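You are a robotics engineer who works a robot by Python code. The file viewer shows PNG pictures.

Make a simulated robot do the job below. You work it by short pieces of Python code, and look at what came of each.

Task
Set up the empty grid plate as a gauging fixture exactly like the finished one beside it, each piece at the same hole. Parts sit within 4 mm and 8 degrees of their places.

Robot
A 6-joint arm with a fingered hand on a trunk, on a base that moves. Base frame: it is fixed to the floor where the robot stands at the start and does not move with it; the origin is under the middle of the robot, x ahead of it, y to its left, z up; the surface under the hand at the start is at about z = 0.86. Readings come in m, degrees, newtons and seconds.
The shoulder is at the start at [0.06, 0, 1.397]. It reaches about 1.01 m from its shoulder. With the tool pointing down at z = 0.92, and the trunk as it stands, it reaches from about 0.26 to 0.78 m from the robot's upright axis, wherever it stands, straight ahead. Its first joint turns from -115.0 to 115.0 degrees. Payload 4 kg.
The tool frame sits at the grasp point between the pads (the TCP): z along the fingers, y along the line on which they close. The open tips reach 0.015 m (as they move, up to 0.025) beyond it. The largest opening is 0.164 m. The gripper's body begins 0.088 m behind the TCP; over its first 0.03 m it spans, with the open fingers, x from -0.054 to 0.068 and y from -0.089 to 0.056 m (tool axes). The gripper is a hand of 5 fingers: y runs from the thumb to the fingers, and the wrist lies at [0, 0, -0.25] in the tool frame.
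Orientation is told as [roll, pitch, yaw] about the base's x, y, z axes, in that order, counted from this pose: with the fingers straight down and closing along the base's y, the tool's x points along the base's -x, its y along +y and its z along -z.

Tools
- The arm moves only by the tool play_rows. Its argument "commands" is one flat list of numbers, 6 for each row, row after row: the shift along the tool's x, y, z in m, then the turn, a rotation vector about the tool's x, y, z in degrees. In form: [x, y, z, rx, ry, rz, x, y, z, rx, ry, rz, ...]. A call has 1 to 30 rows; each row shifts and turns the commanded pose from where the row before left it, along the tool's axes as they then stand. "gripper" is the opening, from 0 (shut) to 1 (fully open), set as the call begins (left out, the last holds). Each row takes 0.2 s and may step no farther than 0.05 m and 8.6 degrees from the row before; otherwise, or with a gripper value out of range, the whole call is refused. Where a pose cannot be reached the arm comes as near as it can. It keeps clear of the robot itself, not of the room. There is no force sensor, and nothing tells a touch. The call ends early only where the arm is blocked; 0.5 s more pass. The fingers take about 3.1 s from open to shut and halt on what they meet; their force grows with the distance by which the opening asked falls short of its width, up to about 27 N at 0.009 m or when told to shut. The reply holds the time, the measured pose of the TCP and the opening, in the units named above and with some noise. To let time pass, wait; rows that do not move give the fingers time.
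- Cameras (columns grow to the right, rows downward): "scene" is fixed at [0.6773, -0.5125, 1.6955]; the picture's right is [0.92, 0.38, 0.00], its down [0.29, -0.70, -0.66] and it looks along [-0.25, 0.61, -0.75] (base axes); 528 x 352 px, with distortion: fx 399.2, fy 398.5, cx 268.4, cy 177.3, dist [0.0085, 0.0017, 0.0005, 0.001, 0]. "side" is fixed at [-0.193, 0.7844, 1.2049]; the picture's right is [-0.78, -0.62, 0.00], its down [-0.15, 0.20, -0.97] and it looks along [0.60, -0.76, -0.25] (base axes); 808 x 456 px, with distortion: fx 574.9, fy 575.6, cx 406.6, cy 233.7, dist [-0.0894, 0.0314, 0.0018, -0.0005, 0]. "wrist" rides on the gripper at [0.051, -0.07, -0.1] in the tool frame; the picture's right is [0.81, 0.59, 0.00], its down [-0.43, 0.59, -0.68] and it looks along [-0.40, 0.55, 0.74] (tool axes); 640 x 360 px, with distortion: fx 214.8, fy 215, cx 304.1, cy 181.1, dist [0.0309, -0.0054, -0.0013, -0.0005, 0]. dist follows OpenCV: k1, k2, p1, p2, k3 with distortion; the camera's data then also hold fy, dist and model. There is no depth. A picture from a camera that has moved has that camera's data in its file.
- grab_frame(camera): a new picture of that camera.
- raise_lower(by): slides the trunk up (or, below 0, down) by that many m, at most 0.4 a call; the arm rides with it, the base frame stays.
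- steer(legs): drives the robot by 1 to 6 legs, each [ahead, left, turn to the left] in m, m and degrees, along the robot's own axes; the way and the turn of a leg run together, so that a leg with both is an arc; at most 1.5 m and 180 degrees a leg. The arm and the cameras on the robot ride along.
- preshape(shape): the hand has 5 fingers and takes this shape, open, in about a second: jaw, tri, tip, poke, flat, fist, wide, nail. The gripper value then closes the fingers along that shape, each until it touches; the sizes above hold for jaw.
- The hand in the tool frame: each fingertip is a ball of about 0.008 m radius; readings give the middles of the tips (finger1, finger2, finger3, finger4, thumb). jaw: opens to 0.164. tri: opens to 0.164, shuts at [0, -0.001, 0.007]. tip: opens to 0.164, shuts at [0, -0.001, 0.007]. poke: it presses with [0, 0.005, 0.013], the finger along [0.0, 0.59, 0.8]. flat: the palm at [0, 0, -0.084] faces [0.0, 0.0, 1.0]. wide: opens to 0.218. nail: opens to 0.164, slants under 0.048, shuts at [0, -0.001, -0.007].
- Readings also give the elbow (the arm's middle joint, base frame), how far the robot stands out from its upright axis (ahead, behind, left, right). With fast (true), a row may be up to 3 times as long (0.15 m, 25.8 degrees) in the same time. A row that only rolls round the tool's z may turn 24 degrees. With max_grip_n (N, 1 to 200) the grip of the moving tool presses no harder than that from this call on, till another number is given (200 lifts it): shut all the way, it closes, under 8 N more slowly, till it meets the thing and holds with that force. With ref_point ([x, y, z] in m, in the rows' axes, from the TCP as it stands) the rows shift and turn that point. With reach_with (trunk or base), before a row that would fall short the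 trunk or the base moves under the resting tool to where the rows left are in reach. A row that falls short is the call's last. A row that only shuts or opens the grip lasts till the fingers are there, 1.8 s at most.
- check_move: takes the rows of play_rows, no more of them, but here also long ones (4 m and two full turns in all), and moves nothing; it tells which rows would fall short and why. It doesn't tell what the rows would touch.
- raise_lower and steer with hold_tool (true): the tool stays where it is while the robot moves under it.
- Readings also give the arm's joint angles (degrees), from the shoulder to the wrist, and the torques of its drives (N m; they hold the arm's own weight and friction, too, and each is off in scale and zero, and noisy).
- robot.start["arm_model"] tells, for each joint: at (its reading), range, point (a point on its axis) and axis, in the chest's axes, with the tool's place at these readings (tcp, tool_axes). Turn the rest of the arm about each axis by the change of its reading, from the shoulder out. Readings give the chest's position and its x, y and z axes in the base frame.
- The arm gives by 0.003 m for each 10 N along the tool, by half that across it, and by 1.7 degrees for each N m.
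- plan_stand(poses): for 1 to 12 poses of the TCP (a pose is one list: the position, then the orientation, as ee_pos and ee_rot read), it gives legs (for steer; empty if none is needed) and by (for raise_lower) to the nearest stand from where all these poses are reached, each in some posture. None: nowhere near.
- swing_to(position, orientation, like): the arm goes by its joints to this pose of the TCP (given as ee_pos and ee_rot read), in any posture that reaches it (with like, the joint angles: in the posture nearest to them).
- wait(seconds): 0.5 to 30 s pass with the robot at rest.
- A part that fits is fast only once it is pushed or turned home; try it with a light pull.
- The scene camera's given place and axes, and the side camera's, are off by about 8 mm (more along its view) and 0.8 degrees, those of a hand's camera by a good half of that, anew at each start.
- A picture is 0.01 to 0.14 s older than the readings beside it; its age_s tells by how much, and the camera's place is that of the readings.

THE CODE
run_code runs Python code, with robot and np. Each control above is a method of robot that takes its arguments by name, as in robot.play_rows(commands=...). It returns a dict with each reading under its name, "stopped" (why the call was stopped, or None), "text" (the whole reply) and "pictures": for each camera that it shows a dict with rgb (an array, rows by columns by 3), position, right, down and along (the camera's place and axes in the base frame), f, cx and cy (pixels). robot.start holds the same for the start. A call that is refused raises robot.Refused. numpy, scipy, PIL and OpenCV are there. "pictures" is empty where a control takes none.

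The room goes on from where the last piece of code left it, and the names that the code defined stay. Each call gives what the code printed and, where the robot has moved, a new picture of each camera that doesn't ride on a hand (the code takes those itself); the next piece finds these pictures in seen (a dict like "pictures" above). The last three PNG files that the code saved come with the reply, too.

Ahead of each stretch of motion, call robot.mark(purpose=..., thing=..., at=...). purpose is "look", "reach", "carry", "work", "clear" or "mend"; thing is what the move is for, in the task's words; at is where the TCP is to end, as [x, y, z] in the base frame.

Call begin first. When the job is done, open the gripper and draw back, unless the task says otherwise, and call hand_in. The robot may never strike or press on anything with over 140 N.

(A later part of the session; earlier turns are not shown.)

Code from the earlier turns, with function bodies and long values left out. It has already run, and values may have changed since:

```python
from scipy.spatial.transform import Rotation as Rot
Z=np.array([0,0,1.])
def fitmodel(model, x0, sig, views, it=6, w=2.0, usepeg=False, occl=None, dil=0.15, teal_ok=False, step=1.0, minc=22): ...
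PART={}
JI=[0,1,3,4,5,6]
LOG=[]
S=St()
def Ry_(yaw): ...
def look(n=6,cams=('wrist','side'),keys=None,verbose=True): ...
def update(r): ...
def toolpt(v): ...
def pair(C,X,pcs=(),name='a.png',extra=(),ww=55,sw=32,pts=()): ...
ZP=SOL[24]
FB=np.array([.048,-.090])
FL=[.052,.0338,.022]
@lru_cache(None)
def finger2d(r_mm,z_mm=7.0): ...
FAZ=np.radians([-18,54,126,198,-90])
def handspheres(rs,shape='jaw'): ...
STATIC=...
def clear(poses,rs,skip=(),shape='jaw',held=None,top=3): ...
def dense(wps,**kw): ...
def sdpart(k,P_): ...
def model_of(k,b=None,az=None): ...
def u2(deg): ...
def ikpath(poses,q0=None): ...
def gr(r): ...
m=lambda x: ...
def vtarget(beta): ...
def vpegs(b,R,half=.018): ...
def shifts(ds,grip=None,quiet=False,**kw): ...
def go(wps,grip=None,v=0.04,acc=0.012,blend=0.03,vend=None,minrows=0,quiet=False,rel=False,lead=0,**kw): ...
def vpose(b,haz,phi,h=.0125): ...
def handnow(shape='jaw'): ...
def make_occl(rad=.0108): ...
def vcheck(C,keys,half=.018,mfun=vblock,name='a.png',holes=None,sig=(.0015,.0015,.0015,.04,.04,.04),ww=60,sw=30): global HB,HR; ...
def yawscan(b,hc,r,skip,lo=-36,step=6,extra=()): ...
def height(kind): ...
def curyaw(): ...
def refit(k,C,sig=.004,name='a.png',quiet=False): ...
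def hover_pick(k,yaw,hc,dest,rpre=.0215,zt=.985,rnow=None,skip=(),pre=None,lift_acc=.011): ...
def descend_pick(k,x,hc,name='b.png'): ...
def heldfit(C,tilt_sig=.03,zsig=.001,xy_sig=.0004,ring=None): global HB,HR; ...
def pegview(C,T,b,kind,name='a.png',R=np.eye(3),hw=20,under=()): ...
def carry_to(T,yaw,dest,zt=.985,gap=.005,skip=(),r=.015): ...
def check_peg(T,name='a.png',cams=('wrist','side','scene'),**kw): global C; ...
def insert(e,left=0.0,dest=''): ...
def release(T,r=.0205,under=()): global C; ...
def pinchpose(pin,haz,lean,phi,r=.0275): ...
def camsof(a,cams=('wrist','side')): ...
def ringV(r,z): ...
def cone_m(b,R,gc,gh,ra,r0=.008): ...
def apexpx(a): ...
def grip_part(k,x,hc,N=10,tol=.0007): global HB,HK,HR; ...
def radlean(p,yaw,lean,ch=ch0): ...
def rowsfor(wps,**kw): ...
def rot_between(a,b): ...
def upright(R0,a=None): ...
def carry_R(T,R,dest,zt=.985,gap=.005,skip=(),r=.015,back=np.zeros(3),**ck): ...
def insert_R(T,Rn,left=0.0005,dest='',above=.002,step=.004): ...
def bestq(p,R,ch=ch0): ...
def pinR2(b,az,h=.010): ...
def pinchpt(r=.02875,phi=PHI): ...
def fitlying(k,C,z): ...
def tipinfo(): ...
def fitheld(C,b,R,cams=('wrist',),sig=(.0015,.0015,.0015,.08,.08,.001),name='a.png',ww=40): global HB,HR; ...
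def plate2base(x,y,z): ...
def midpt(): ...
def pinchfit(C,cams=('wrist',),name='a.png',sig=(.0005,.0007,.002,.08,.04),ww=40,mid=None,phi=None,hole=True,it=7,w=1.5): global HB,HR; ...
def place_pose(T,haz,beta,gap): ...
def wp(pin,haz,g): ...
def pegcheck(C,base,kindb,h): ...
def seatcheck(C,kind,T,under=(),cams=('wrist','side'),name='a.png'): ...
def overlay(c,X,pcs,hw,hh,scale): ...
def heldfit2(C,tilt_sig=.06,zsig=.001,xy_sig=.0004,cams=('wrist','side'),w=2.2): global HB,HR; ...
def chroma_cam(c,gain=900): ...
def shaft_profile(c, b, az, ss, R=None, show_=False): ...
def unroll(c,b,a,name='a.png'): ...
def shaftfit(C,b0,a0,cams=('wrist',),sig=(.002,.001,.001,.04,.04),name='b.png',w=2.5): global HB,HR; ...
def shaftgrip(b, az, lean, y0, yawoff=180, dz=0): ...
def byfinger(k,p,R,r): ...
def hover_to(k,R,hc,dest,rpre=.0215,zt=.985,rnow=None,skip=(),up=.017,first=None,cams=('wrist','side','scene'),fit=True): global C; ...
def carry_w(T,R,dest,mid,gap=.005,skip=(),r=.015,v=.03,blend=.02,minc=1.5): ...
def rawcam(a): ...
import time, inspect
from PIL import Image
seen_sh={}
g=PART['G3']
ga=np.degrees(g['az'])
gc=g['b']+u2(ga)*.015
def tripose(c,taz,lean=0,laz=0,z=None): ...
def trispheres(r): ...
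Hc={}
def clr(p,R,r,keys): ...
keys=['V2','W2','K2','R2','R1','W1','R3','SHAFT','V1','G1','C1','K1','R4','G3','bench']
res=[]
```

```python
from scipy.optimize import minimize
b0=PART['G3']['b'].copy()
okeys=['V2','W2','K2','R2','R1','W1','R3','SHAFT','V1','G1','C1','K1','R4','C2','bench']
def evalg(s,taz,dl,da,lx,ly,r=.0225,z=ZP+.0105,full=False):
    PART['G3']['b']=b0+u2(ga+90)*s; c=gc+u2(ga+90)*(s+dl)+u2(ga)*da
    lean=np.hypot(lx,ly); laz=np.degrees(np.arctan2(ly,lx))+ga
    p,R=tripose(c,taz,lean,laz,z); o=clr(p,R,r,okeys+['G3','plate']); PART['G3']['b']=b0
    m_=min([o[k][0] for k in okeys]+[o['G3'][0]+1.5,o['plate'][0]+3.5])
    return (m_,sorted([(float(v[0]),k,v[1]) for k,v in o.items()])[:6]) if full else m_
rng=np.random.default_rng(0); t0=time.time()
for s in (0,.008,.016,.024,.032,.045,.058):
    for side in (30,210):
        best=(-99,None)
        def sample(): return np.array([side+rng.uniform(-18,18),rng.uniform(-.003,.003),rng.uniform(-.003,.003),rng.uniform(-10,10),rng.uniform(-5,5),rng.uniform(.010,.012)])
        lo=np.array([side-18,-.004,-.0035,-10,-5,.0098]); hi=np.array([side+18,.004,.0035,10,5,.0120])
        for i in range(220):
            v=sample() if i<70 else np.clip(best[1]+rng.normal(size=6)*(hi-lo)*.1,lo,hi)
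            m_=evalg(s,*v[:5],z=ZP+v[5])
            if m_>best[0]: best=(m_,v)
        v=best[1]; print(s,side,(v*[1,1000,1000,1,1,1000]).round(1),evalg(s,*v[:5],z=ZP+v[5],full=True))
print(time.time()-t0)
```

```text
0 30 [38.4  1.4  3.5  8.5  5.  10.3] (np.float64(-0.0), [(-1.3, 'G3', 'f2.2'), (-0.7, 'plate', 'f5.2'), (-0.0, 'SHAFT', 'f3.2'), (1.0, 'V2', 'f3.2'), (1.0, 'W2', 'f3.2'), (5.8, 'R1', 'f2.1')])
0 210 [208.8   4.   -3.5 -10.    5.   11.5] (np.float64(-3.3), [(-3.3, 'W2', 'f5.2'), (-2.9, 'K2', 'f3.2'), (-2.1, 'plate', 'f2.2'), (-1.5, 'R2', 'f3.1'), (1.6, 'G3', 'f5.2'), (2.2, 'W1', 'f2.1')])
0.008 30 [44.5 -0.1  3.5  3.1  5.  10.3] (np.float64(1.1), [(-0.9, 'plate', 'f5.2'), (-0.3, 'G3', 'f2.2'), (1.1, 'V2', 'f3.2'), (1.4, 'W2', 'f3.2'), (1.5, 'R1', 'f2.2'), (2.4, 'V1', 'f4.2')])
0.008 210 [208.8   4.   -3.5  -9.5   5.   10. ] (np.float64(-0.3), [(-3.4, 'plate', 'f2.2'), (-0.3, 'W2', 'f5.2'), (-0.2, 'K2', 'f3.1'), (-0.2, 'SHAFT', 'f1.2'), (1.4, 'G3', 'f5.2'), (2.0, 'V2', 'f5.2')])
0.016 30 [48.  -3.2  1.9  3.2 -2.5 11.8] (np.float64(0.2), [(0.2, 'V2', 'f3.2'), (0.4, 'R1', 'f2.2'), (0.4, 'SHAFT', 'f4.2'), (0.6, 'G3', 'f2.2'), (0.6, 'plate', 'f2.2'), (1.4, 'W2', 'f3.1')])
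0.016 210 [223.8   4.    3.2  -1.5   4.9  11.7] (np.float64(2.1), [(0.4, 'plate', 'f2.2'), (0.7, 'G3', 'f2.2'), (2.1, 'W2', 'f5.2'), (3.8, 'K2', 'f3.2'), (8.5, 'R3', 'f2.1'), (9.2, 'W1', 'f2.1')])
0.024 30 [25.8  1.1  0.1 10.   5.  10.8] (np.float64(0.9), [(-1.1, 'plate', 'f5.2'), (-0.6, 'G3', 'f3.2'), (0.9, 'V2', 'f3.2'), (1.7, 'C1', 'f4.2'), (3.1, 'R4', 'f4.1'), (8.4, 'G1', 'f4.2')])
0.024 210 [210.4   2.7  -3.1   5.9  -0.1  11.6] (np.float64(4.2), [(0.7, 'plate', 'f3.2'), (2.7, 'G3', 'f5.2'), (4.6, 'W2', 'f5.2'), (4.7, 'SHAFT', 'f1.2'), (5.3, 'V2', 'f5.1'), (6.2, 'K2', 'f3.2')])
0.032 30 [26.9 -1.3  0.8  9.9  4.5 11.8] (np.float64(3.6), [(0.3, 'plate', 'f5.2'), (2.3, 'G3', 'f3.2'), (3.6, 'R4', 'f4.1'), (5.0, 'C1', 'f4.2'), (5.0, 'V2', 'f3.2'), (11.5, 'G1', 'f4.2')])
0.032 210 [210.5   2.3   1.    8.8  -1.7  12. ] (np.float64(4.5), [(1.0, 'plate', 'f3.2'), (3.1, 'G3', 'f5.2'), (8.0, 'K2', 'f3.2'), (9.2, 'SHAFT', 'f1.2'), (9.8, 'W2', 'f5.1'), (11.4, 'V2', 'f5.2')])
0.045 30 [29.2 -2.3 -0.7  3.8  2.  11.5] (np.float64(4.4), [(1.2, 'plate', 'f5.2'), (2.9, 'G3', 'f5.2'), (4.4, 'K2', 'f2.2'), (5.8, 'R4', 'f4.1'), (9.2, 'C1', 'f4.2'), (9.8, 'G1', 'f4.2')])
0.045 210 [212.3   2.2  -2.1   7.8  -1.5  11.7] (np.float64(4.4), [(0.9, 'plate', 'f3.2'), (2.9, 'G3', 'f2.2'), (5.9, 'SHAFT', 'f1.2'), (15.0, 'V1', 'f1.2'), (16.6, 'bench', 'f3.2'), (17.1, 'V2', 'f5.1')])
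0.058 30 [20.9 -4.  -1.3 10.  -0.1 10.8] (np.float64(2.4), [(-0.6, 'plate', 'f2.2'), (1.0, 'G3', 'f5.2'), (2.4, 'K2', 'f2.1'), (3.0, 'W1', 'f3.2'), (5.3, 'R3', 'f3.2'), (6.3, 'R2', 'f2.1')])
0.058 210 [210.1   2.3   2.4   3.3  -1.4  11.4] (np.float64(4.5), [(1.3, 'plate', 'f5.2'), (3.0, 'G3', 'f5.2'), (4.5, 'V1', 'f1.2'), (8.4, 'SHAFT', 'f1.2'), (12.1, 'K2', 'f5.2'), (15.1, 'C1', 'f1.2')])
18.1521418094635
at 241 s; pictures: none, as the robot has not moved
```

```python
def thumbpose(h,lat,z,taz,lx,ly,r):
    g=PART['G3']; a=np.degrees(g['az']); t=np.r_[(g['b']+u2(a)*h+u2(a-90)*lat)[:2],ZP+z]
    _,R=tripose(t,taz,np.hypot(lx,ly),np.degrees(np.arctan2(ly,lx))+a)
    return t-R@np.array([0,-r,.007]),R
def seqclear(p,R,r):
    o1=clr(p,R,r,okeys+['G3','plate','G2']); o2={}
    for dz in (.005,.01,.02,.03):
        for k,v in clr(p+Z*dz,R,r,okeys).items(): o1[k]=min(o1[k],v)
    for rr in np.round(np.arange(r-.005,.018,-.005),4):
        for k,v in clr(p,R,float(rr),okeys+['plate','G2']).items(): o2[k]=min(o2.get(k,(99,'')),v+(float(rr),))
    f=lambda o:sorted([(float(v[0]),k)+tuple(v[1:]) for k,v in o.items()])[:5]
    return f(o1),f(o2)
for r,ly in((.07,0),(.07,3),(.078,0),(.078,2)):
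  for taz in (198,204):
    for h in (.009,.011):
        p,R=thumbpose(h,.0162,.0135,taz,5,ly,r); a,b_=seqclear(p,R,r); print(r,ly,taz,h,p.round(4),'\n    land',a,'\n    close',b_)
```

```text
0.07 0 198 0.009 [0.4443 0.2614 0.8962] 
    land [(-2.0, 'C2', 'f3.2'), (-1.5, 'C1', 'f1.2'), (-0.5, 'G3', 'f5.2'), (0.5, 'W2', 'f5.2'), (1.1, 'V2', 'f5.2')] 
    close [(-1.5, 'C1', 'f1.2', 0.02), (-1.3, 'C2', 'f3.2', 0.065), (1.1, 'plate', 'f3.2', 0.025), (1.3, 'V2', 'f5.2', 0.065), (2.5, 'W2', 'f5.2', 0.065)]
0.07 0 198 0.011 [0.4453 0.2597 0.8962] 
    land [(-1.9, 'C2', 'f3.2'), (-0.9, 'W2', 'f5.2'), (-0.8, 'C1', 'f1.2'), (-0.5, 'G3', 'f5.2'), (3.0, 'V2', 'f5.2')] 
    close [(-1.7, 'C2', 'f3.2', 0.065), (-0.8, 'C1', 'f1.2', 0.02), (1.1, 'plate', 'f3.2', 0.025), (1.3, 'W2', 'f5.2', 0.065), (3.3, 'V2', 'f5.2', 0.065)]
0.07 0 204 0.009 [0.4417 0.2682 0.8968] 
    land [(-0.5, 'G3', 'f5.2'), (0.1, 'W2', 'f5.2'), (1.2, 'V2', 'f5.2'), (4.0, 'plate', 'f5.2'), (5.7, 'C2', 'f3.2')] 
    close [(0.9, 'V2', 'f5.2', 0.065), (1.9, 'plate', 'f3.2', 0.025), (2.2, 'W2', 'f5.2', 0.065), (6.6, 'C2', 'f3.2', 0.065), (8.7, 'V1', 'f1.2', 0.02)]
0.07 0 204 0.011 [0.4427 0.2665 0.8968] 
    land [(-1.4, 'W2', 'f5.2'), (-0.5, 'G3', 'f5.2'), (3.1, 'V2', 'f5.2'), (4.0, 'plate', 'f5.2'), (4.7, 'C2', 'f3.2')] 
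    close [(1.0, 'W2', 'f5.2', 0.065), (1.9, 'plate', 'f3.2', 0.025), (2.9, 'V2', 'f5.2', 0.065), (5.3, 'C2', 'f3.2', 0.065), (9.0, 'V1', 'f1.2', 0.02)]
0.07 3 198 0.009 [0.4444 0.2617 0.8926] 
    land [(-7.6, 'C2', 'f3.2'), (-2.6, 'C1', 'f1.2'), (-0.5, 'G3', 'f5.2'), (0.9, 'W2', 'f5.2'), (1.0, 'G1', 'f1.2')] 
    close [(-6.7, 'C2', 'f3.2', 0.065), (-3.4, 'plate', 'f3.2', 0.025), (-2.6, 'C1', 'f1.2', 0.02), (1.0, 'G1', 'f1.2', 0.02), (1.3, 'V2', 'f5.2', 0.065)]
0.07 3 198 0.011 [0.4454 0.2599 0.8926] 
    land [(-7.5, 'C2', 'f3.2'), (-1.9, 'C1', 'f1.2'), (-0.5, 'G3', 'f5.2'), (-0.5, 'W2', 'f5.2'), (1.4, 'G1', 'f1.2')] 
    close [(-7.4, 'C2', 'f3.2', 0.065), (-3.4, 'plate', 'f3.2', 0.025), (-1.9, 'C1', 'f1.2', 0.02), (1.4, 'G1', 'f1.2', 0.02), (1.9, 'W2', 'f5.2', 0.065)]
0.07 3 204 0.009 [0.4418 0.2685 0.8931] 
    land [(-0.5, 'G3', 'f5.2'), (0.5, 'W2', 'f5.2'), (1.2, 'V2', 'f5.2'), (2.0, 'C2', 'f3.2'), (4.1, 'plate', 'f5.2')] 
    close [(-2.8, 'plate', 'f3.2', 0.025), (0.9, 'V2', 'f5.2', 0.065), (2.8, 'W2', 'f5.2', 0.065), (3.0, 'C2', 'f3.2', 0.065), (6.5, 'V1', 'f1.2', 0.02)]
0.07 3 204 0.011 [0.4428 0.2668 0.8931] 
    land [(-0.9, 'W2', 'f5.2'), (-0.5, 'G3', 'f5.2'), (0.9, 'C2', 'f3.2'), (3.1, 'V2', 'f5.2'), (4.1, 'plate', 'f5.2')] 
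    close [(-2.8, 'plate', 'f3.2', 0.025), (1.4, 'C2', 'f3.2', 0.065), (1.7, 'W2', 'f5.2', 0.065), (2.9, 'V2', 'f5.2', 0.065), (6.9, 'V1', 'f1.2', 0.02)]
0.078 0 198 0.009 [0.4519 0.2639 0.896 ] 
    land [(-7.8, 'C1', 'f1.2'), (-0.5, 'G3', 'f5.2'), (1.1, 'V2', 'f5.2'), (1.4, 'W2', 'f5.2'), (2.0, 'G1', 'f1.2')] 
    close [(-7.8, 'C1', 'f1.2', 0.023), (-0.0, 'C2', 'f3.2', 0.063), (1.3, 'V2', 'f5.2', 0.073), (2.0, 'G1', 'f1.2', 0.023), (2.9, 'plate', 'f3.2', 0.023)]
0.078 0 198 0.011 [0.4529 0.2622 0.896 ] 
    land [(-6.4, 'C1', 'f1.2'), (-0.5, 'G3', 'f5.2'), (0.1, 'W2', 'f5.2'), (2.1, 'G1', 'f1.2'), (3.0, 'V2', 'f5.2')] 
    close [(-6.4, 'C1', 'f1.2', 0.023), (-0.3, 'C2', 'f3.2', 0.058), (2.1, 'G1', 'f1.2', 0.023), (2.6, 'W2', 'f5.2', 0.073), (3.0, 'plate', 'f5.2', 0.023)]
0.078 0 204 0.009 [0.449  0.2715 0.8967] 
    land [(-0.5, 'G3', 'f5.2'), (1.1, 'W2', 'f5.2'), (1.2, 'C1', 'f1.2'), (1.2, 'V2', 'f5.2'), (4.0, 'plate', 'f5.2')] 
    close [(0.9, 'V2', 'f5.2', 0.073), (1.2, 'C1', 'f1.2', 0.023), (3.3, 'plate', 'f3.2', 0.023), (3.7, 'W2', 'f5.2', 0.073), (5.9, 'G1', 'f1.2', 0.023)]
0.078 0 204 0.011 [0.45   0.2697 0.8967] 
    land [(-0.5, 'G3', 'f5.2'), (-0.2, 'W2', 'f5.2'), (1.3, 'C1', 'f1.2'), (3.1, 'V2', 'f5.2'), (4.0, 'plate', 'f5.2')] 
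    close [(1.3, 'C1', 'f1.2', 0.023), (2.6, 'W2', 'f5.2', 0.073), (2.9, 'V2', 'f5.2', 0.073), (3.5, 'plate', 'f5.2', 0.023), (6.0, 'G1', 'f1.2', 0.023)]
0.078 2 198 0.009 [0.452  0.2641 0.8934] 
    land [(-8.4, 'C1', 'f1.2'), (-0.5, 'G3', 'f5.2'), (-0.3, 'G1', 'f1.2'), (0.5, 'C2', 'f3.2'), (1.1, 'V2', 'f5.2')] 
    close [(-8.4, 'C1', 'f1.2', 0.023), (-3.3, 'C2', 'f3.2', 0.063), (-0.3, 'G1', 'f1.2', 0.023), (0.2, 'plate', 'f2.2', 0.023), (1.3, 'V2', 'f5.2', 0.073)]
0.078 2 198 0.011 [0.453  0.2623 0.8934] 
    land [(-7.0, 'C1', 'f1.2'), (-0.5, 'G3', 'f5.2'), (-0.1, 'G1', 'f1.2'), (0.4, 'W2', 'f5.2'), (1.5, 'C2', 'f3.2')] 
    close [(-7.0, 'C1', 'f1.2', 0.023), (-3.9, 'C2', 'f3.2', 0.058), (-0.1, 'G1', 'f1.2', 0.023), (0.3, 'plate', 'f2.2', 0.023), (2.9, 'W2', 'f5.2', 0.073)]
0.078 2 204 0.009 [0.4491 0.2717 0.894 ] 
    land [(-0.5, 'G3', 'f5.2'), (0.1, 'C1', 'f1.2'), (1.2, 'V2', 'f5.2'), (1.4, 'W2', 'f5.2'), (4.0, 'G1', 'f1.2')] 
    close [(0.1, 'C1', 'f1.2', 0.023), (0.3, 'plate', 'f3.2', 0.023), (0.9, 'V2', 'f5.2', 0.073), (4.0, 'G1', 'f1.2', 0.023), (4.0, 'W2', 'f5.2', 0.073)]
0.078 2 204 0.011 [0.4501 0.2699 0.894 ] 
    land [(-0.5, 'G3', 'f5.2'), (0.1, 'W2', 'f5.2'), (0.5, 'C1', 'f1.2'), (3.1, 'V2', 'f5.2'), (4.1, 'G1', 'f1.2')] 
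    close [(0.5, 'C1', 'f1.2', 0.023), (0.8, 'plate', 'f3.2', 0.023), (2.9, 'V2', 'f5.2', 0.073), (2.9, 'W2', 'f5.2', 0.073), (4.1, 'G1', 'f1.2', 0.023)]
at 241 s; pictures: none, as the robot has not moved
```

```python
pl,Rl=thumbpose(.009,.0162,.0135,206,5,0,.072); print(pl,seqclear(pl,Rl,.072))
ph=np.r_[pl[:2],.985]
Rm=Rot.from_matrix([S.R,Rl]); from scipy.spatial.transform import Slerp
sl=Slerp([0,1],Rm)
wps=[(S.p+np.array([0,-.006,.03]),S.R),(np.array([.425,.215,1.0]),sl(.5).as_matrix()),(ph,Rl)]; kw=dict(v=.035,acc=.009,vend=.004,blend=.025)
ds=dense(wps,**kw); print(clear(ds,.0245,top=4),clear(ds[len(ds)//3:],.07,top=4)); Q=ikpath(ds); print(Q[::8].round(1),Q[:,-1].max())
print(clear([(ph,Rl)],.09,shape='tri'))
rows,_=rowsfor(wps,**kw); print(len(rows)//6, robot.check_move(commands=rows)['text'][:400])
```

```text
[0.44244099 0.27131202 0.89699371] ([(-0.5, 'G3', 'f5.2'), (0.2, 'W2', 'f5.2'), (1.3, 'V2', 'f5.2'), (4.0, 'plate', 'f5.2'), (8.4, 'SHAFT', 'f5.2')], [(0.8, 'V2', 'f5.2', 0.067), (2.3, 'plate', 'f3.2', 0.022), (2.5, 'W2', 'f5.2', 0.067), (8.7, 'V1', 'f1.2', 0.022), (10.5, 'C2', 'f3.2', 0.067)])
[(14.8, 'R1', 'f4.2', 0), (17.1, 'R2', 'f2.2', 0), (23.4, 'K2', 'f3.2', 0), (23.9, 'plate', 'f4.1', 0)] [(28.8, 'R2', 'f4.2', 37), (30.8, 'R1', 'f4.2', 0), (36.1, 'K2', 'f3.2', 0), (41.3, 'R4', 'f1.2', 42)]
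[[  8.5  81.3 101.6  77.5  78.7 -75.5   0. ]
 [  8.8  76.7 105.5  76.6  77.7 -75.2   0. ]
 [  4.9  67.4 111.   75.7  67.7 -75.    0. ]
 [ -1.4  57.9 115.5  74.   55.5 -72.6   0. ]
 [ -9.   50.3 118.   69.7  43.1 -66.7   0. ]
 [-18.3  46.7 117.4  59.9  31.1 -54.5   0. ]
 [-26.6  45.8 115.   39.2  23.3 -32.1   0. ]
 [-31.4  46.3 112.8  20.2  21.6 -12.4   0. ]] 1.3392324497716768e-11
[(56.3, 'R4', 'f2.2', 0), (66.2, 'SHAFT', 'f5.2', 0), (66.4, 'W2', 'f5.2', 0)]
15 every row is in reach
fingertips at the last pose, as now bent (base frame): [[0.424, 0.289, 0.98], [0.453, 0.293, 0.979], [0.465, 0.268, 0.975], [0.445, 0.248, 0.976], [0.42, 0.261, 0.977]]
at 241 s; pictures: scene, side
```

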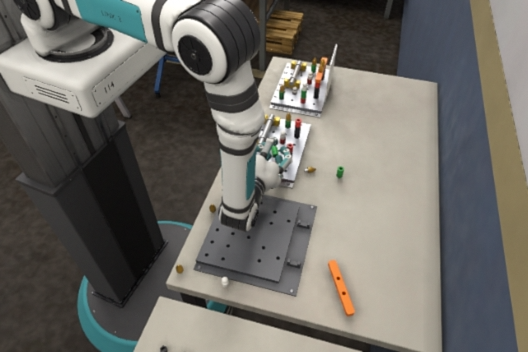

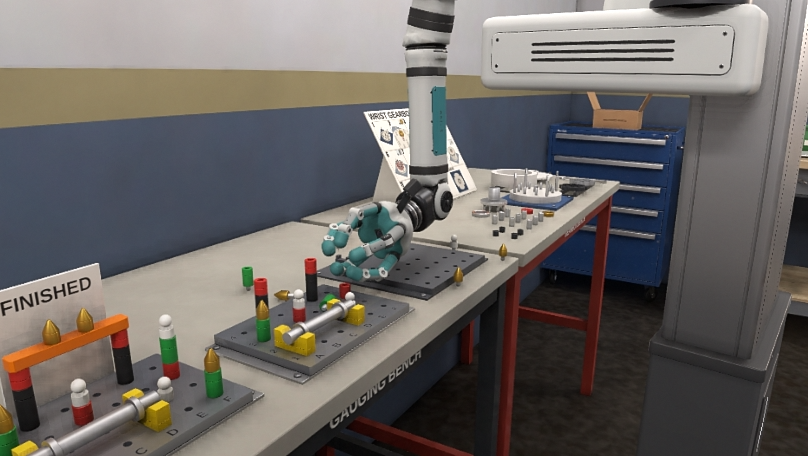

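```python
cl=min(clear([ds[max(i-5,0)]],min(.0245+.027*i*.05,.09),top=1)[0] for i in range(len(ds))); print(cl); assert cl[0]>5
robot.mark(purpose='mend', thing='fallen green standoff', at=[float(a) for a in pl])
go(wps,grip=1.0,max_grip_n=20,**kw)
r=robot.preshape(shape='tri'); print(r['text'])
```

```text
(12.8, 'R1', 'f4.2', 0)
t 244.4 stopped None | p [0.4412 0.2708 0.9847] rpy [ -0.33   5.11 -64.09] | ee [0.4422, 0.2709, 0.9843] [-0.4, 5.1, -64.1] | cmd-p [ 2.1  3.  -0.3] gap 0.1641
   tips r [90.3 90.  90.3 90.3 89.7] z [6.3 6.8 7.3 7.3 6.7] q [-32.5, 46.2, 0.0, 112.7, 14.4, 21.3, -6.9] tq [0.07, -26.46, -0.07, -5.54, -0.33, 0.26, 0.01] chest [0.0026, 0.0012, 1.381]
clock: 245.3
ee_pos: [0.4421, 0.2709, 0.9845]
ee_rot: [-0.5, 5.2, -64.1]
finger_gap: 0.1641
shape: tri
fingertips: [[0.1107, -0.036, -0.0085], [0.0526, 0.073, 0.0068], [-0.0526, 0.0734, 0.0073], [-0.11, -0.0363, -0.0077], [0.0001, -0.0897, 0.0067]]
joint angles: [-32.5, 46.2, 0.0, 112.7, 14.5, 21.3, -6.9]
joint torques: [0.33, -25.85, -0.31, -6.15, -0.29, 0.25, 0.01]
elbow: [0.2962, 0.1501, 1.5979]
trunk travel left (down, up): [-0.91, 0.08]
robot x, y, heading: [0.0007, 0.0002, 0.0]
stands out: [0.539, 0.308, 0.368, 0.308]
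chest position: [0.0025, 0.0011, 1.381]
chest axes: [[1.0, 0.0, -0.0014], [0.0, 1.0, -0.002], [0.0014, 0.002, 1.0]]
at 245 s; pictures: scene, side
```

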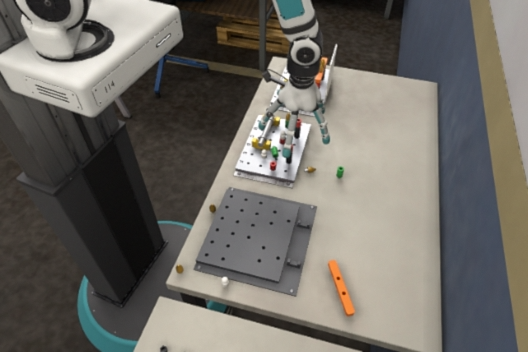

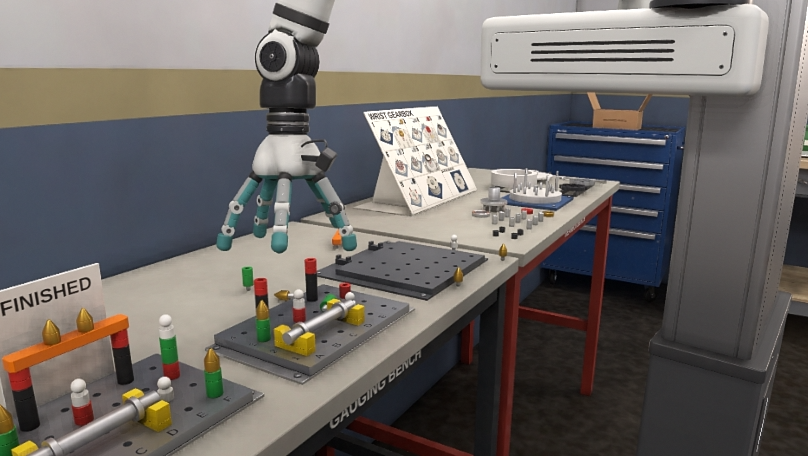

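```python
update(r); time.sleep(.5)
C=look(8,('wrist','side','scene'))
x0=np.r_[PART['G3']['b'],PART['G3']['az']]
x,inf=fitmodel(lambda x:model_of('G3',x[:3],x[3]),x0,[.003,.003,.00005,.1],[C['wrist'],C['scene']],w=2,step=.7,it=9,teal_ok=True,occl=make_occl(),minc=18)
print(x,np.degrees(x[3]),inf['n'],((x-x0)*1000).round(1))
others=sum([model_of(k) for k in ('W2','V2','R1','K2','W1','R3')],[])
pair(C,x[:3]+u2(np.degrees(x[3]))*.012,model_of('G3',x[:3],x[3])+others,ww=60,sw=36)
w=np.asarray(C['wrist']['rgb']).astype(np.uint8); Image.fromarray(w).resize((1600,900),Image.LANCZOS).save('b.png')
```

```text
holes 14 / 14 corr [ 0.4  0.   0.2 -0.4 -0.1 -0.4] sd [0.14 0.09 0.13] -> p [0.4415 0.2708 0.9851] [ -0.38   5.15 -64.12] cmd-p [ 1.7  3.  -0.7]
[ 0.38677978  0.25524486  0.8858416  -1.03385895] -59.235754548911025 [159, 45] [-0.2 -0.9 -0.  17.1]
at 245 s; pictures: a.png, b.png
```

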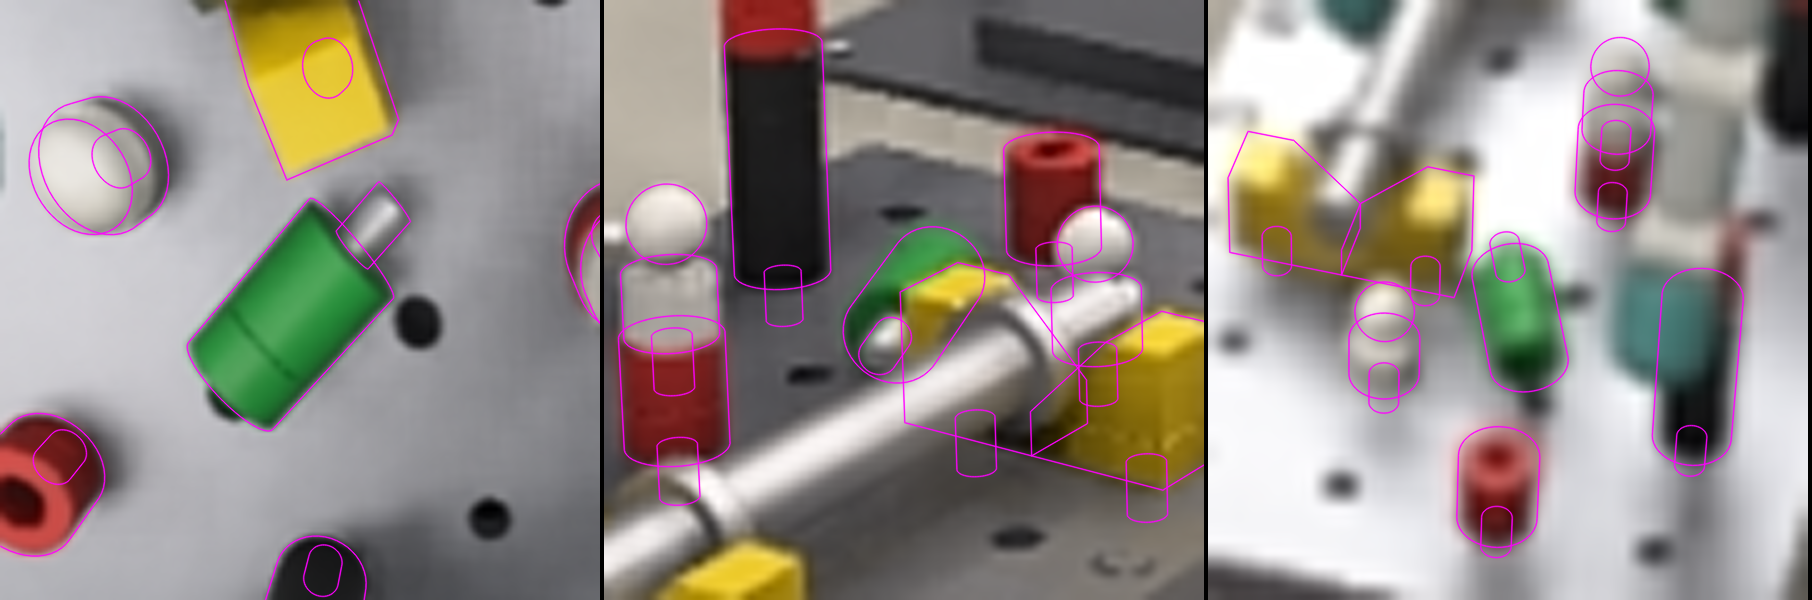

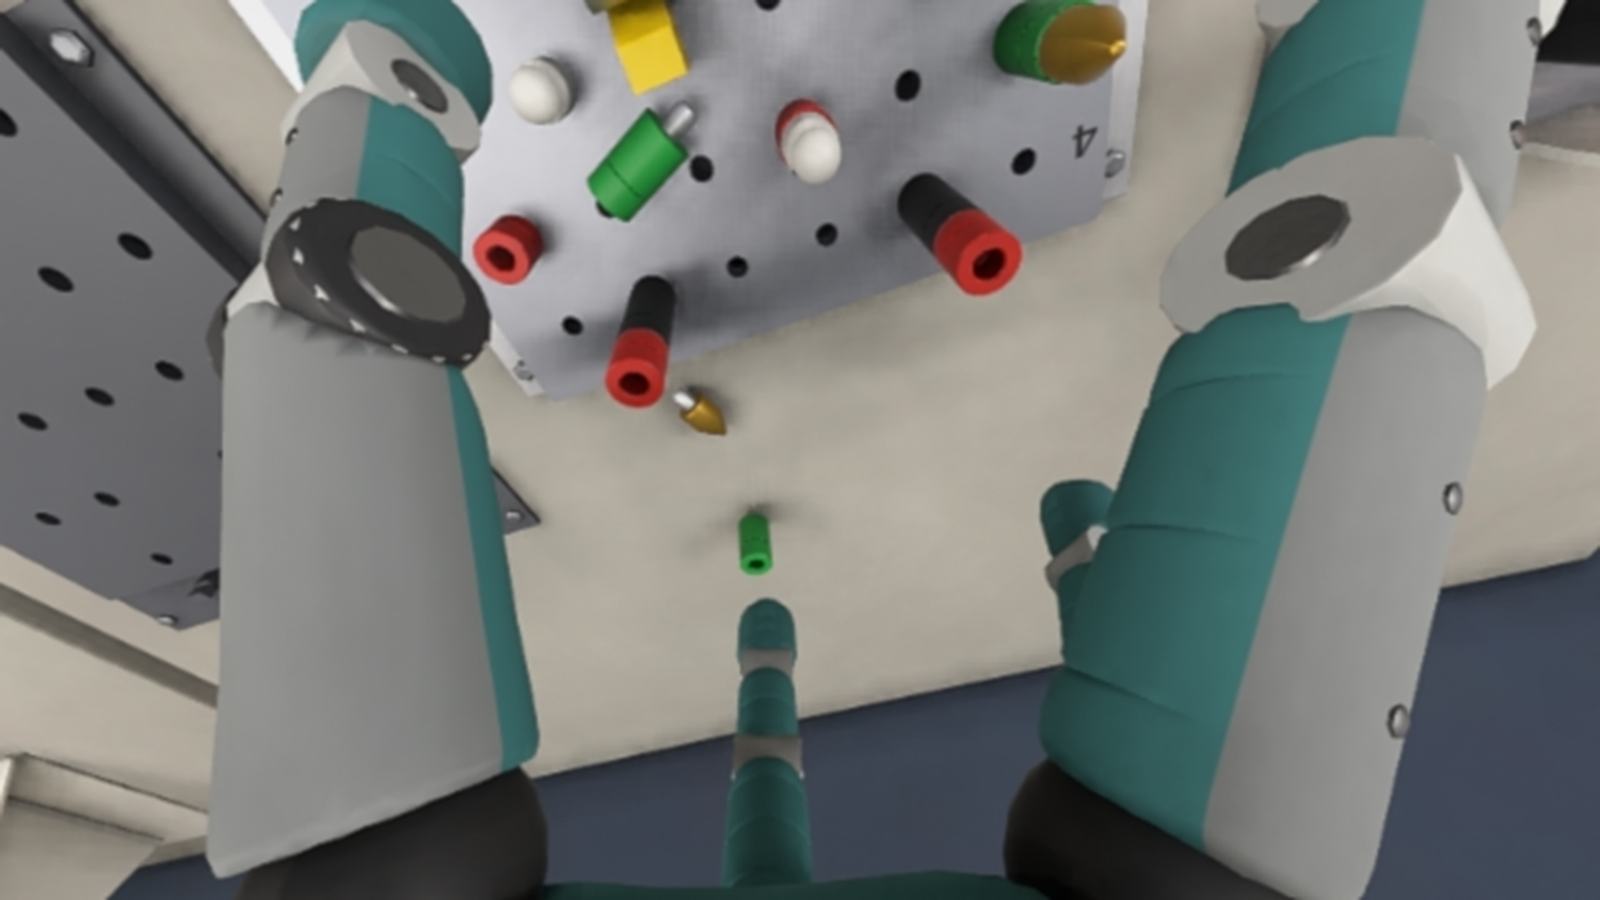

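```python
PART['G3'].update(b=x[:3].copy(),az=float(x[3])); b0=x[:3].copy(); ga=np.degrees(x[3]); gc=b0+u2(ga)*.015
src=inspect.getsource(handspheres).replace('finger2d(119.,-12.)','finger2d(116.5,-8.)'); exec(src); Hc.clear()
for taz,lx,h,lat in((206,5,.009,.0158),(207,5.5,.009,.0155),(207,5.5,.008,.0155)):
    pl,Rl=thumbpose(h,lat,.0135,taz,lx,0,.072); print(pl,seqclear(pl,Rl,.072))
pl,Rl=thumbpose(.0085,.0155,.0135,207,5.5,0,.072)
wps=[(pl+Z*.024,Rl)]; kw=dict(v=.02,acc=.005,vend=.003,minrows=6)
ds=dense(wps,**kw); print(clear(ds,.072,shape='tri'),clear(ds[:len(ds)//2],.09,shape='tri'))
go(wps,grip=gr(.072),**kw); tipinfo()
C=look(8,('wrist','side'))
tt=toolpt(np.array(S.tips[4])); want=pl+Rl@np.array([0,-.072,.007]); print('thumb-want',((tt-want)*1000).round(1))
pair(C,want+Z*.01,model_of('G3')+others,ww=70,sw=36,pts=[tt,want])
```

```text
[0.44282033 0.27048757 0.89688653] ([(-0.9, 'G3', 'f5.2'), (-0.5, 'W2', 'f5.2'), (2.1, 'V2', 'f5.2'), (4.0, 'plate', 'f5.2'), (4.9, 'V1', 'f1.2')], [(1.7, 'V2', 'f5.2', 0.067), (1.9, 'W2', 'f5.2', 0.067), (2.2, 'plate', 'f3.2', 0.022), (4.9, 'V1', 'f1.2', 0.022), (9.8, 'C2', 'f3.2', 0.067)])
[0.44254903 0.27171249 0.89694908] ([(-1.2, 'G3', 'f5.2'), (-0.5, 'W2', 'f5.2'), (2.0, 'V2', 'f5.2'), (4.0, 'plate', 'f5.2'), (5.8, 'V1', 'f1.2')], [(1.7, 'V2', 'f5.2', 0.067), (2.0, 'W2', 'f5.2', 0.067), (2.1, 'plate', 'f3.2', 0.022), (5.8, 'V1', 'f1.2', 0.022), (11.6, 'C1', 'f1.2', 0.022)])
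[0.44203753 0.27257177 0.89694908] ([(-1.2, 'G3', 'f5.2'), (0.2, 'W2', 'f5.2'), (1.1, 'V2', 'f5.2'), (4.0, 'plate', 'f5.2'), (5.6, 'V1', 'f1.2')], [(0.7, 'V2', 'f5.2', 0.067), (2.1, 'plate', 'f3.2', 0.022), (2.6, 'W2', 'f5.2', 0.067), (5.6, 'V1', 'f1.2', 0.022), (11.2, 'SHAFT', 'f5.2', 0.067)])
[(8.0, 'V2', 'f5.2', 31), (9.5, 'W2', 'f5.2', 31), (14.6, 'G3', 'f5.2', 31)] [(29.8, 'W2', 'f5.2', 15), (30.1, 'SHAFT', 'f5.2', 15), (34.0, 'V2', 'f5.2', 15)]
t 247.3 stopped None | p [0.4409 0.271  0.919 ] rpy [ -0.22   5.54 -63.22] | ee [0.4418, 0.2712, 0.9183] [-0.2, 5.5, -63.2] | cmd-p [2.1 3.7 1.4] gap 0.1274
   tips r [116.4  72.7  71.8 117.6  71.7] z [-8.5  6.5  7.1 -9.5  7.6] q [-32.4, 56.0, 0.0, 108.0, 20.0, 16.6, -13.7] tq [0.08, -27.41, 0.14, -4.83, -0.35, 0.22, 0.05] chest [0.0026, 0.0012, 1.381]
r [116.4  72.7  71.8 117.6  71.7] daz [-0. -0. -0. -0.  0.] sep34 119.0 mid [-76.8  11.   -1.2]
holes 6 / 6 corr [ 0.7  0.   0.9 -1.   0.2  2.3] sd [0.09 0.08 0.1 ] -> p [0.4417 0.271  0.9199] [ -0.25   5.5  -63.09] cmd-p [1.4 3.6 0.5]
thumb-want [-0.5 -0.8 22.2]
at 247 s; pictures: scene, side, a.png
```

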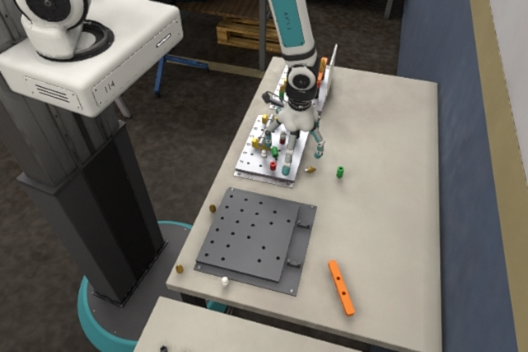

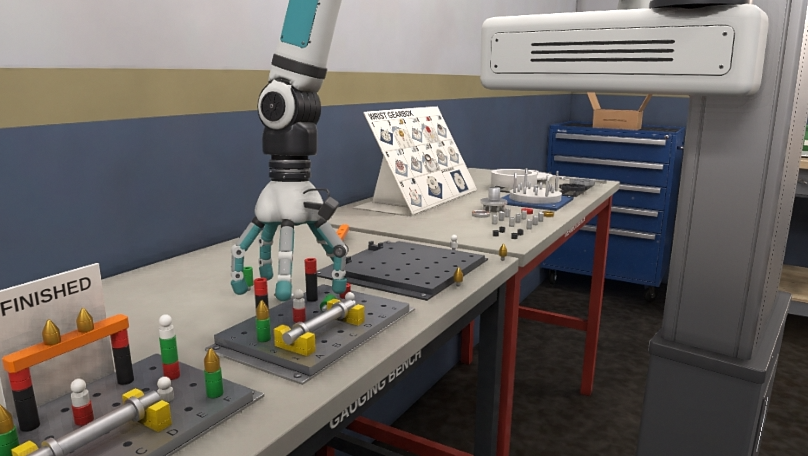

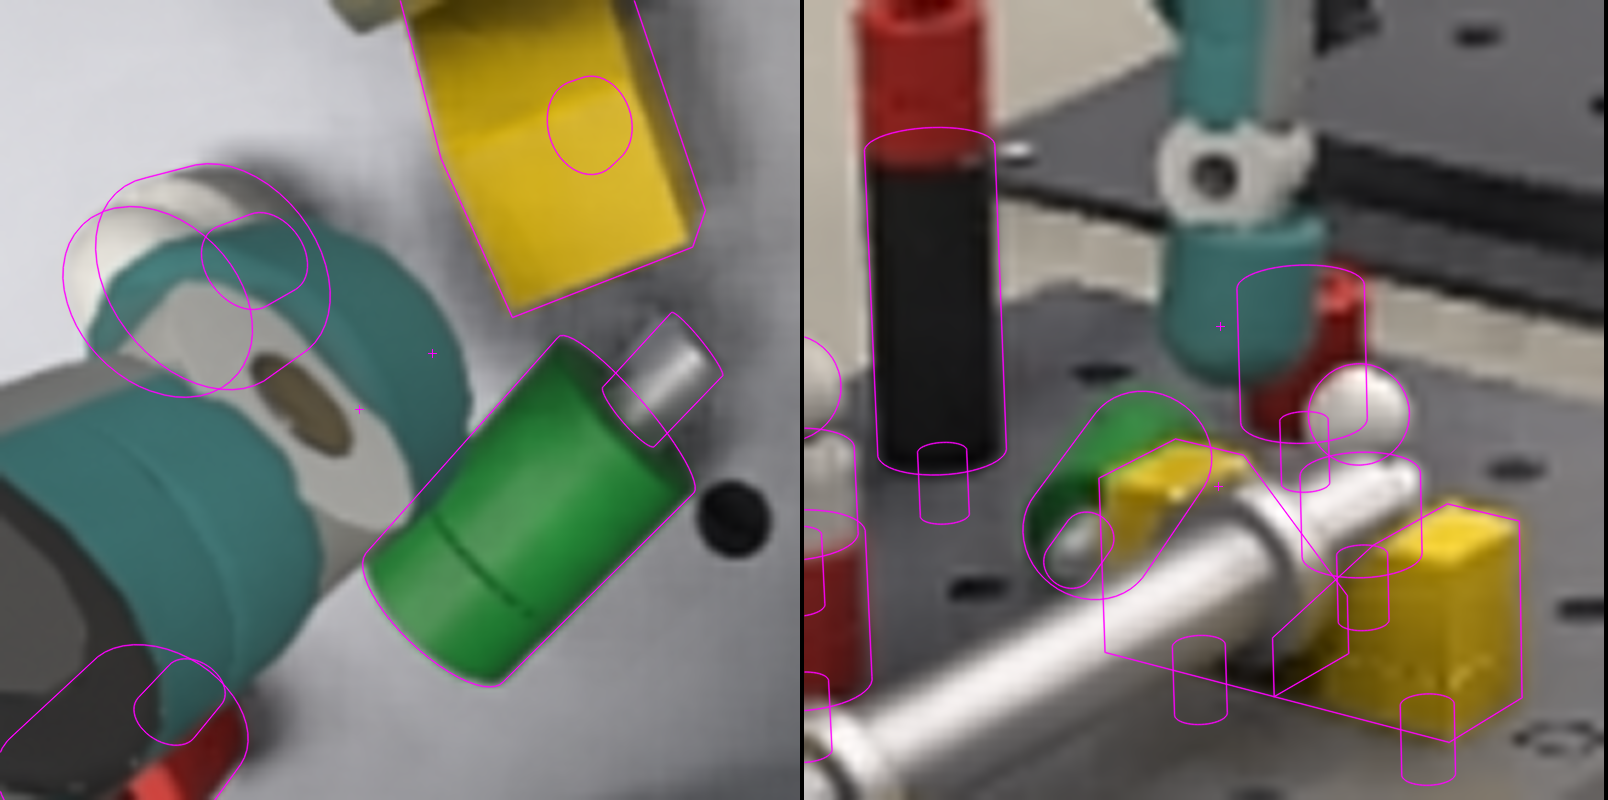

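```python
d=want-tt; u=u2(30)
shifts([np.r_[d[:2],-.005],[0,0,-.006],np.r_[(u*.0005)[:2],-.005],np.r_[(u*.001)[:2],-.004],np.r_[(u*.001)[:2],d[2]+.020]]); tipinfo()
C=look(8,('wrist','side'))
def fitG3(C,cams=('wrist',),sig=.004):
    x0=np.r_[PART['G3']['b'],PART['G3']['az']]
    x,inf=fitmodel(lambda x:model_of('G3',x[:3],x[3]),x0,[sig,sig,.00005,.1],[C[c] for c in cams],w=2.5,step=.7,it=12,teal_ok=True,occl=make_occl(),minc=18)
    print('G3',x[:3].round(4),np.degrees(x[3]).round(1),inf['n'],((x-x0)[:2]*1000).round(1)); return x
x=fitG3(C); tt=toolpt(np.array(S.tips[4])); print('thumb-want',((tt-want)*1000).round(1))
pair(C,want+Z*.005,model_of('G3',x[:3],x[3])+others,ww=70,sw=36,pts=[tt,want])
```

```text
t 248.7 stopped None | p [0.443  0.2737 0.8972] rpy [ -0.29   5.49 -63.17] | ee [0.4428, 0.2742, 0.897] [-0.3, 5.5, -63.2] | cmd-p [2.6 3.  1. ] gap 0.1275
   tips r [116.4  72.7  71.8 119.4  71.7] z [ -8.5   6.5   7.1 -11.1   7.6] q [-32.4, 59.5, 0.0, 105.3, 21.0, 15.7, -14.8] tq [0.29, -28.02, 0.0, -5.22, -0.28, 0.18, -0.01] chest [0.0027, 0.0012, 1.381]
r [116.4  72.7  71.8 119.4  71.7] daz [-0. -0. -0.  0.  0.] sep34 121.1 mid [-77.5  10.4  -2. ]
holes 5 / 5 corr [ 1.4 -0.3  0.4  0.2 -0.4  1.6] sd [0.06 0.05 0.1 ] -> p [0.4444 0.2734 0.8976] [ -0.26   5.48 -63.08] cmd-p [1.2 3.2 0.6]
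G3 [0.3913 0.2581 0.8858] -59.5 [231] [4.6 2.9]
thumb-want [ 2.3  1.7 -0.1]
at 249 s; pictures: scene, side, a.png
```

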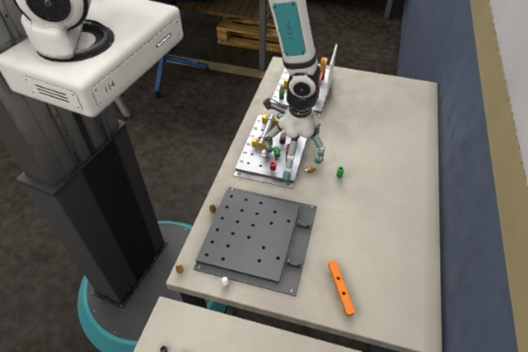

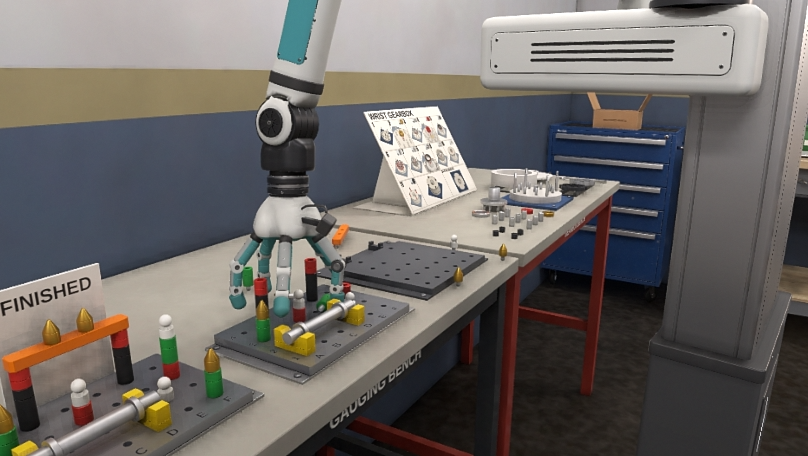

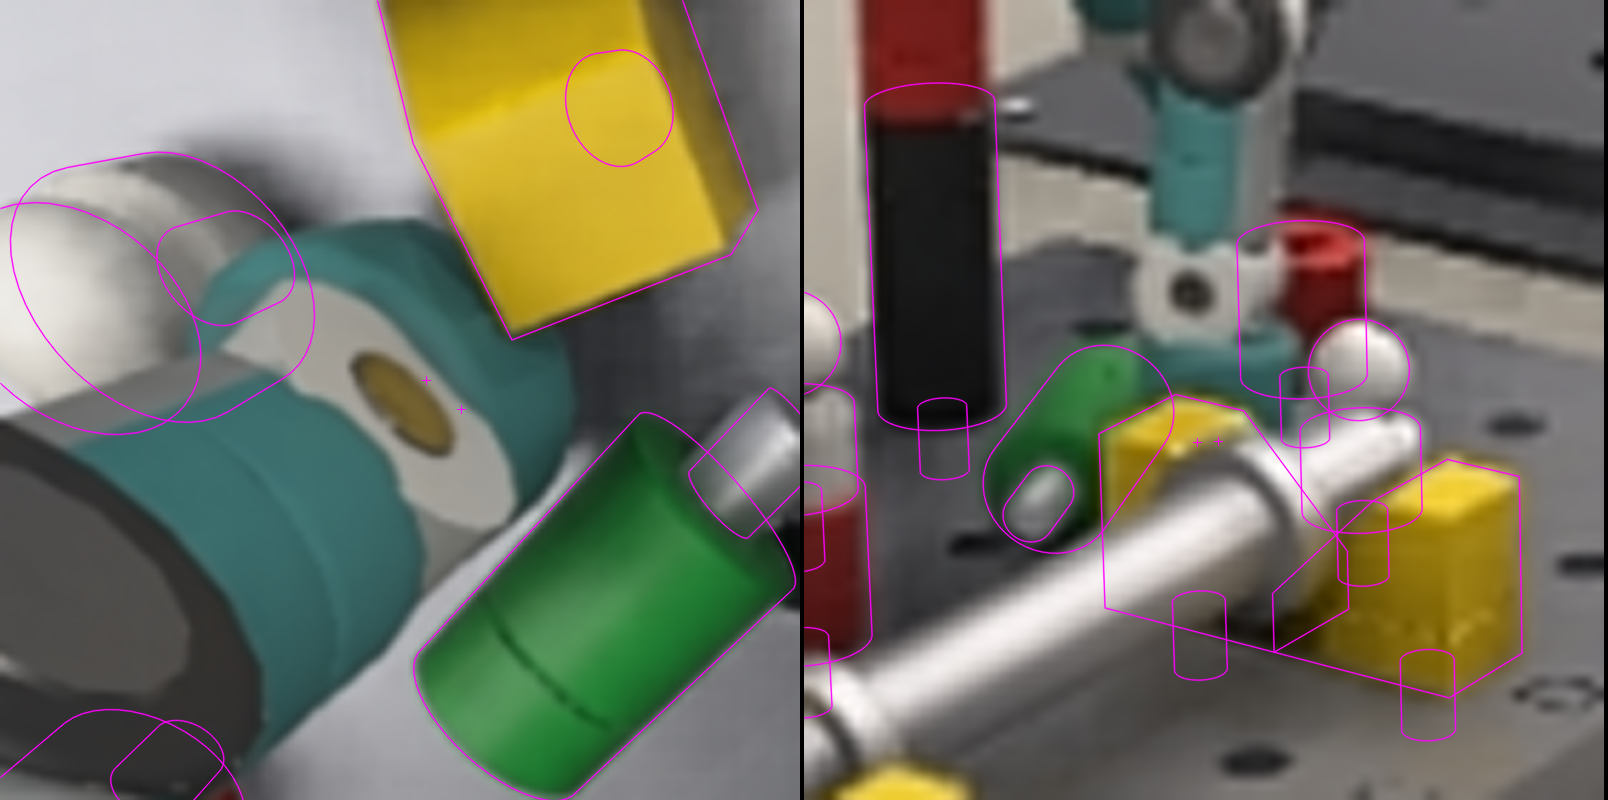

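```python
PART['G3'].update(b=x[:3].copy(),az=float(x[3]))
shifts([[0,0,-.0004]]*3+[[0,0,0]]*3,grip=gr(.045),max_grip_n=5); tipinfo()
C=look(8,('wrist','side'))
tt=toolpt(np.array(S.tips[4])); g=PART['G3']; a=np.degrees(g['az']); s=(tt-g['b'])@u2(a+90)+.0175; g['b']=g['b']+u2(a+90)*s
x=fitG3(C,('wrist','side')); a=np.degrees(x[3]); print('thumb h, lat, z',(np.array([(tt-x[:3])@u2(a),(tt-x[:3])@u2(a-90),tt[2]-ZP])*1000).round(1))
pair(C,x[:3]+u2(a)*.012,model_of('G3',x[:3],x[3]),ww=90,sw=46,pts=[tt])
```

```text
t 251.7 stopped None | p [0.4436 0.2742 0.8975] rpy [ -0.23   5.54 -63.17] | ee [0.4444, 0.2754, 0.8974] [-0.2, 5.5, -63.2] | cmd-p [ 2.   2.5 -0.6] gap 0.0727
   tips r [116.4  44.6  44.4 117.   44.7] z [-8.5  5.6  7.5 -8.6  7. ] q [-32.5, 59.6, 0.0, 105.2, 21.0, 15.8, -14.7] tq [0.07, -28.19, 0.06, -4.9, -0.32, 0.25, 0.07] chest [0.0027, 0.0012, 1.381]
r [116.4  44.6  44.4 117.   44.7] daz [-0. -0. -1.  0. -0.] sep34 113.4 mid [-68.4  -0.2  -0.5]
holes 5 / 5 corr [ 1.  -0.2  0.3  0.1  0.   1.7] sd [0.07 0.06 0.12] -> p [0.4446 0.274  0.8978] [ -0.23   5.55 -63.08] cmd-p [ 1.   2.7 -0.9]
G3 [0.4193 0.2746 0.8858] -59.0 [210, 33] [4.9 2.9]
thumb h, lat, z [ 9.9 23.3 14.1]
at 252 s; pictures: scene, side, a.png
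```

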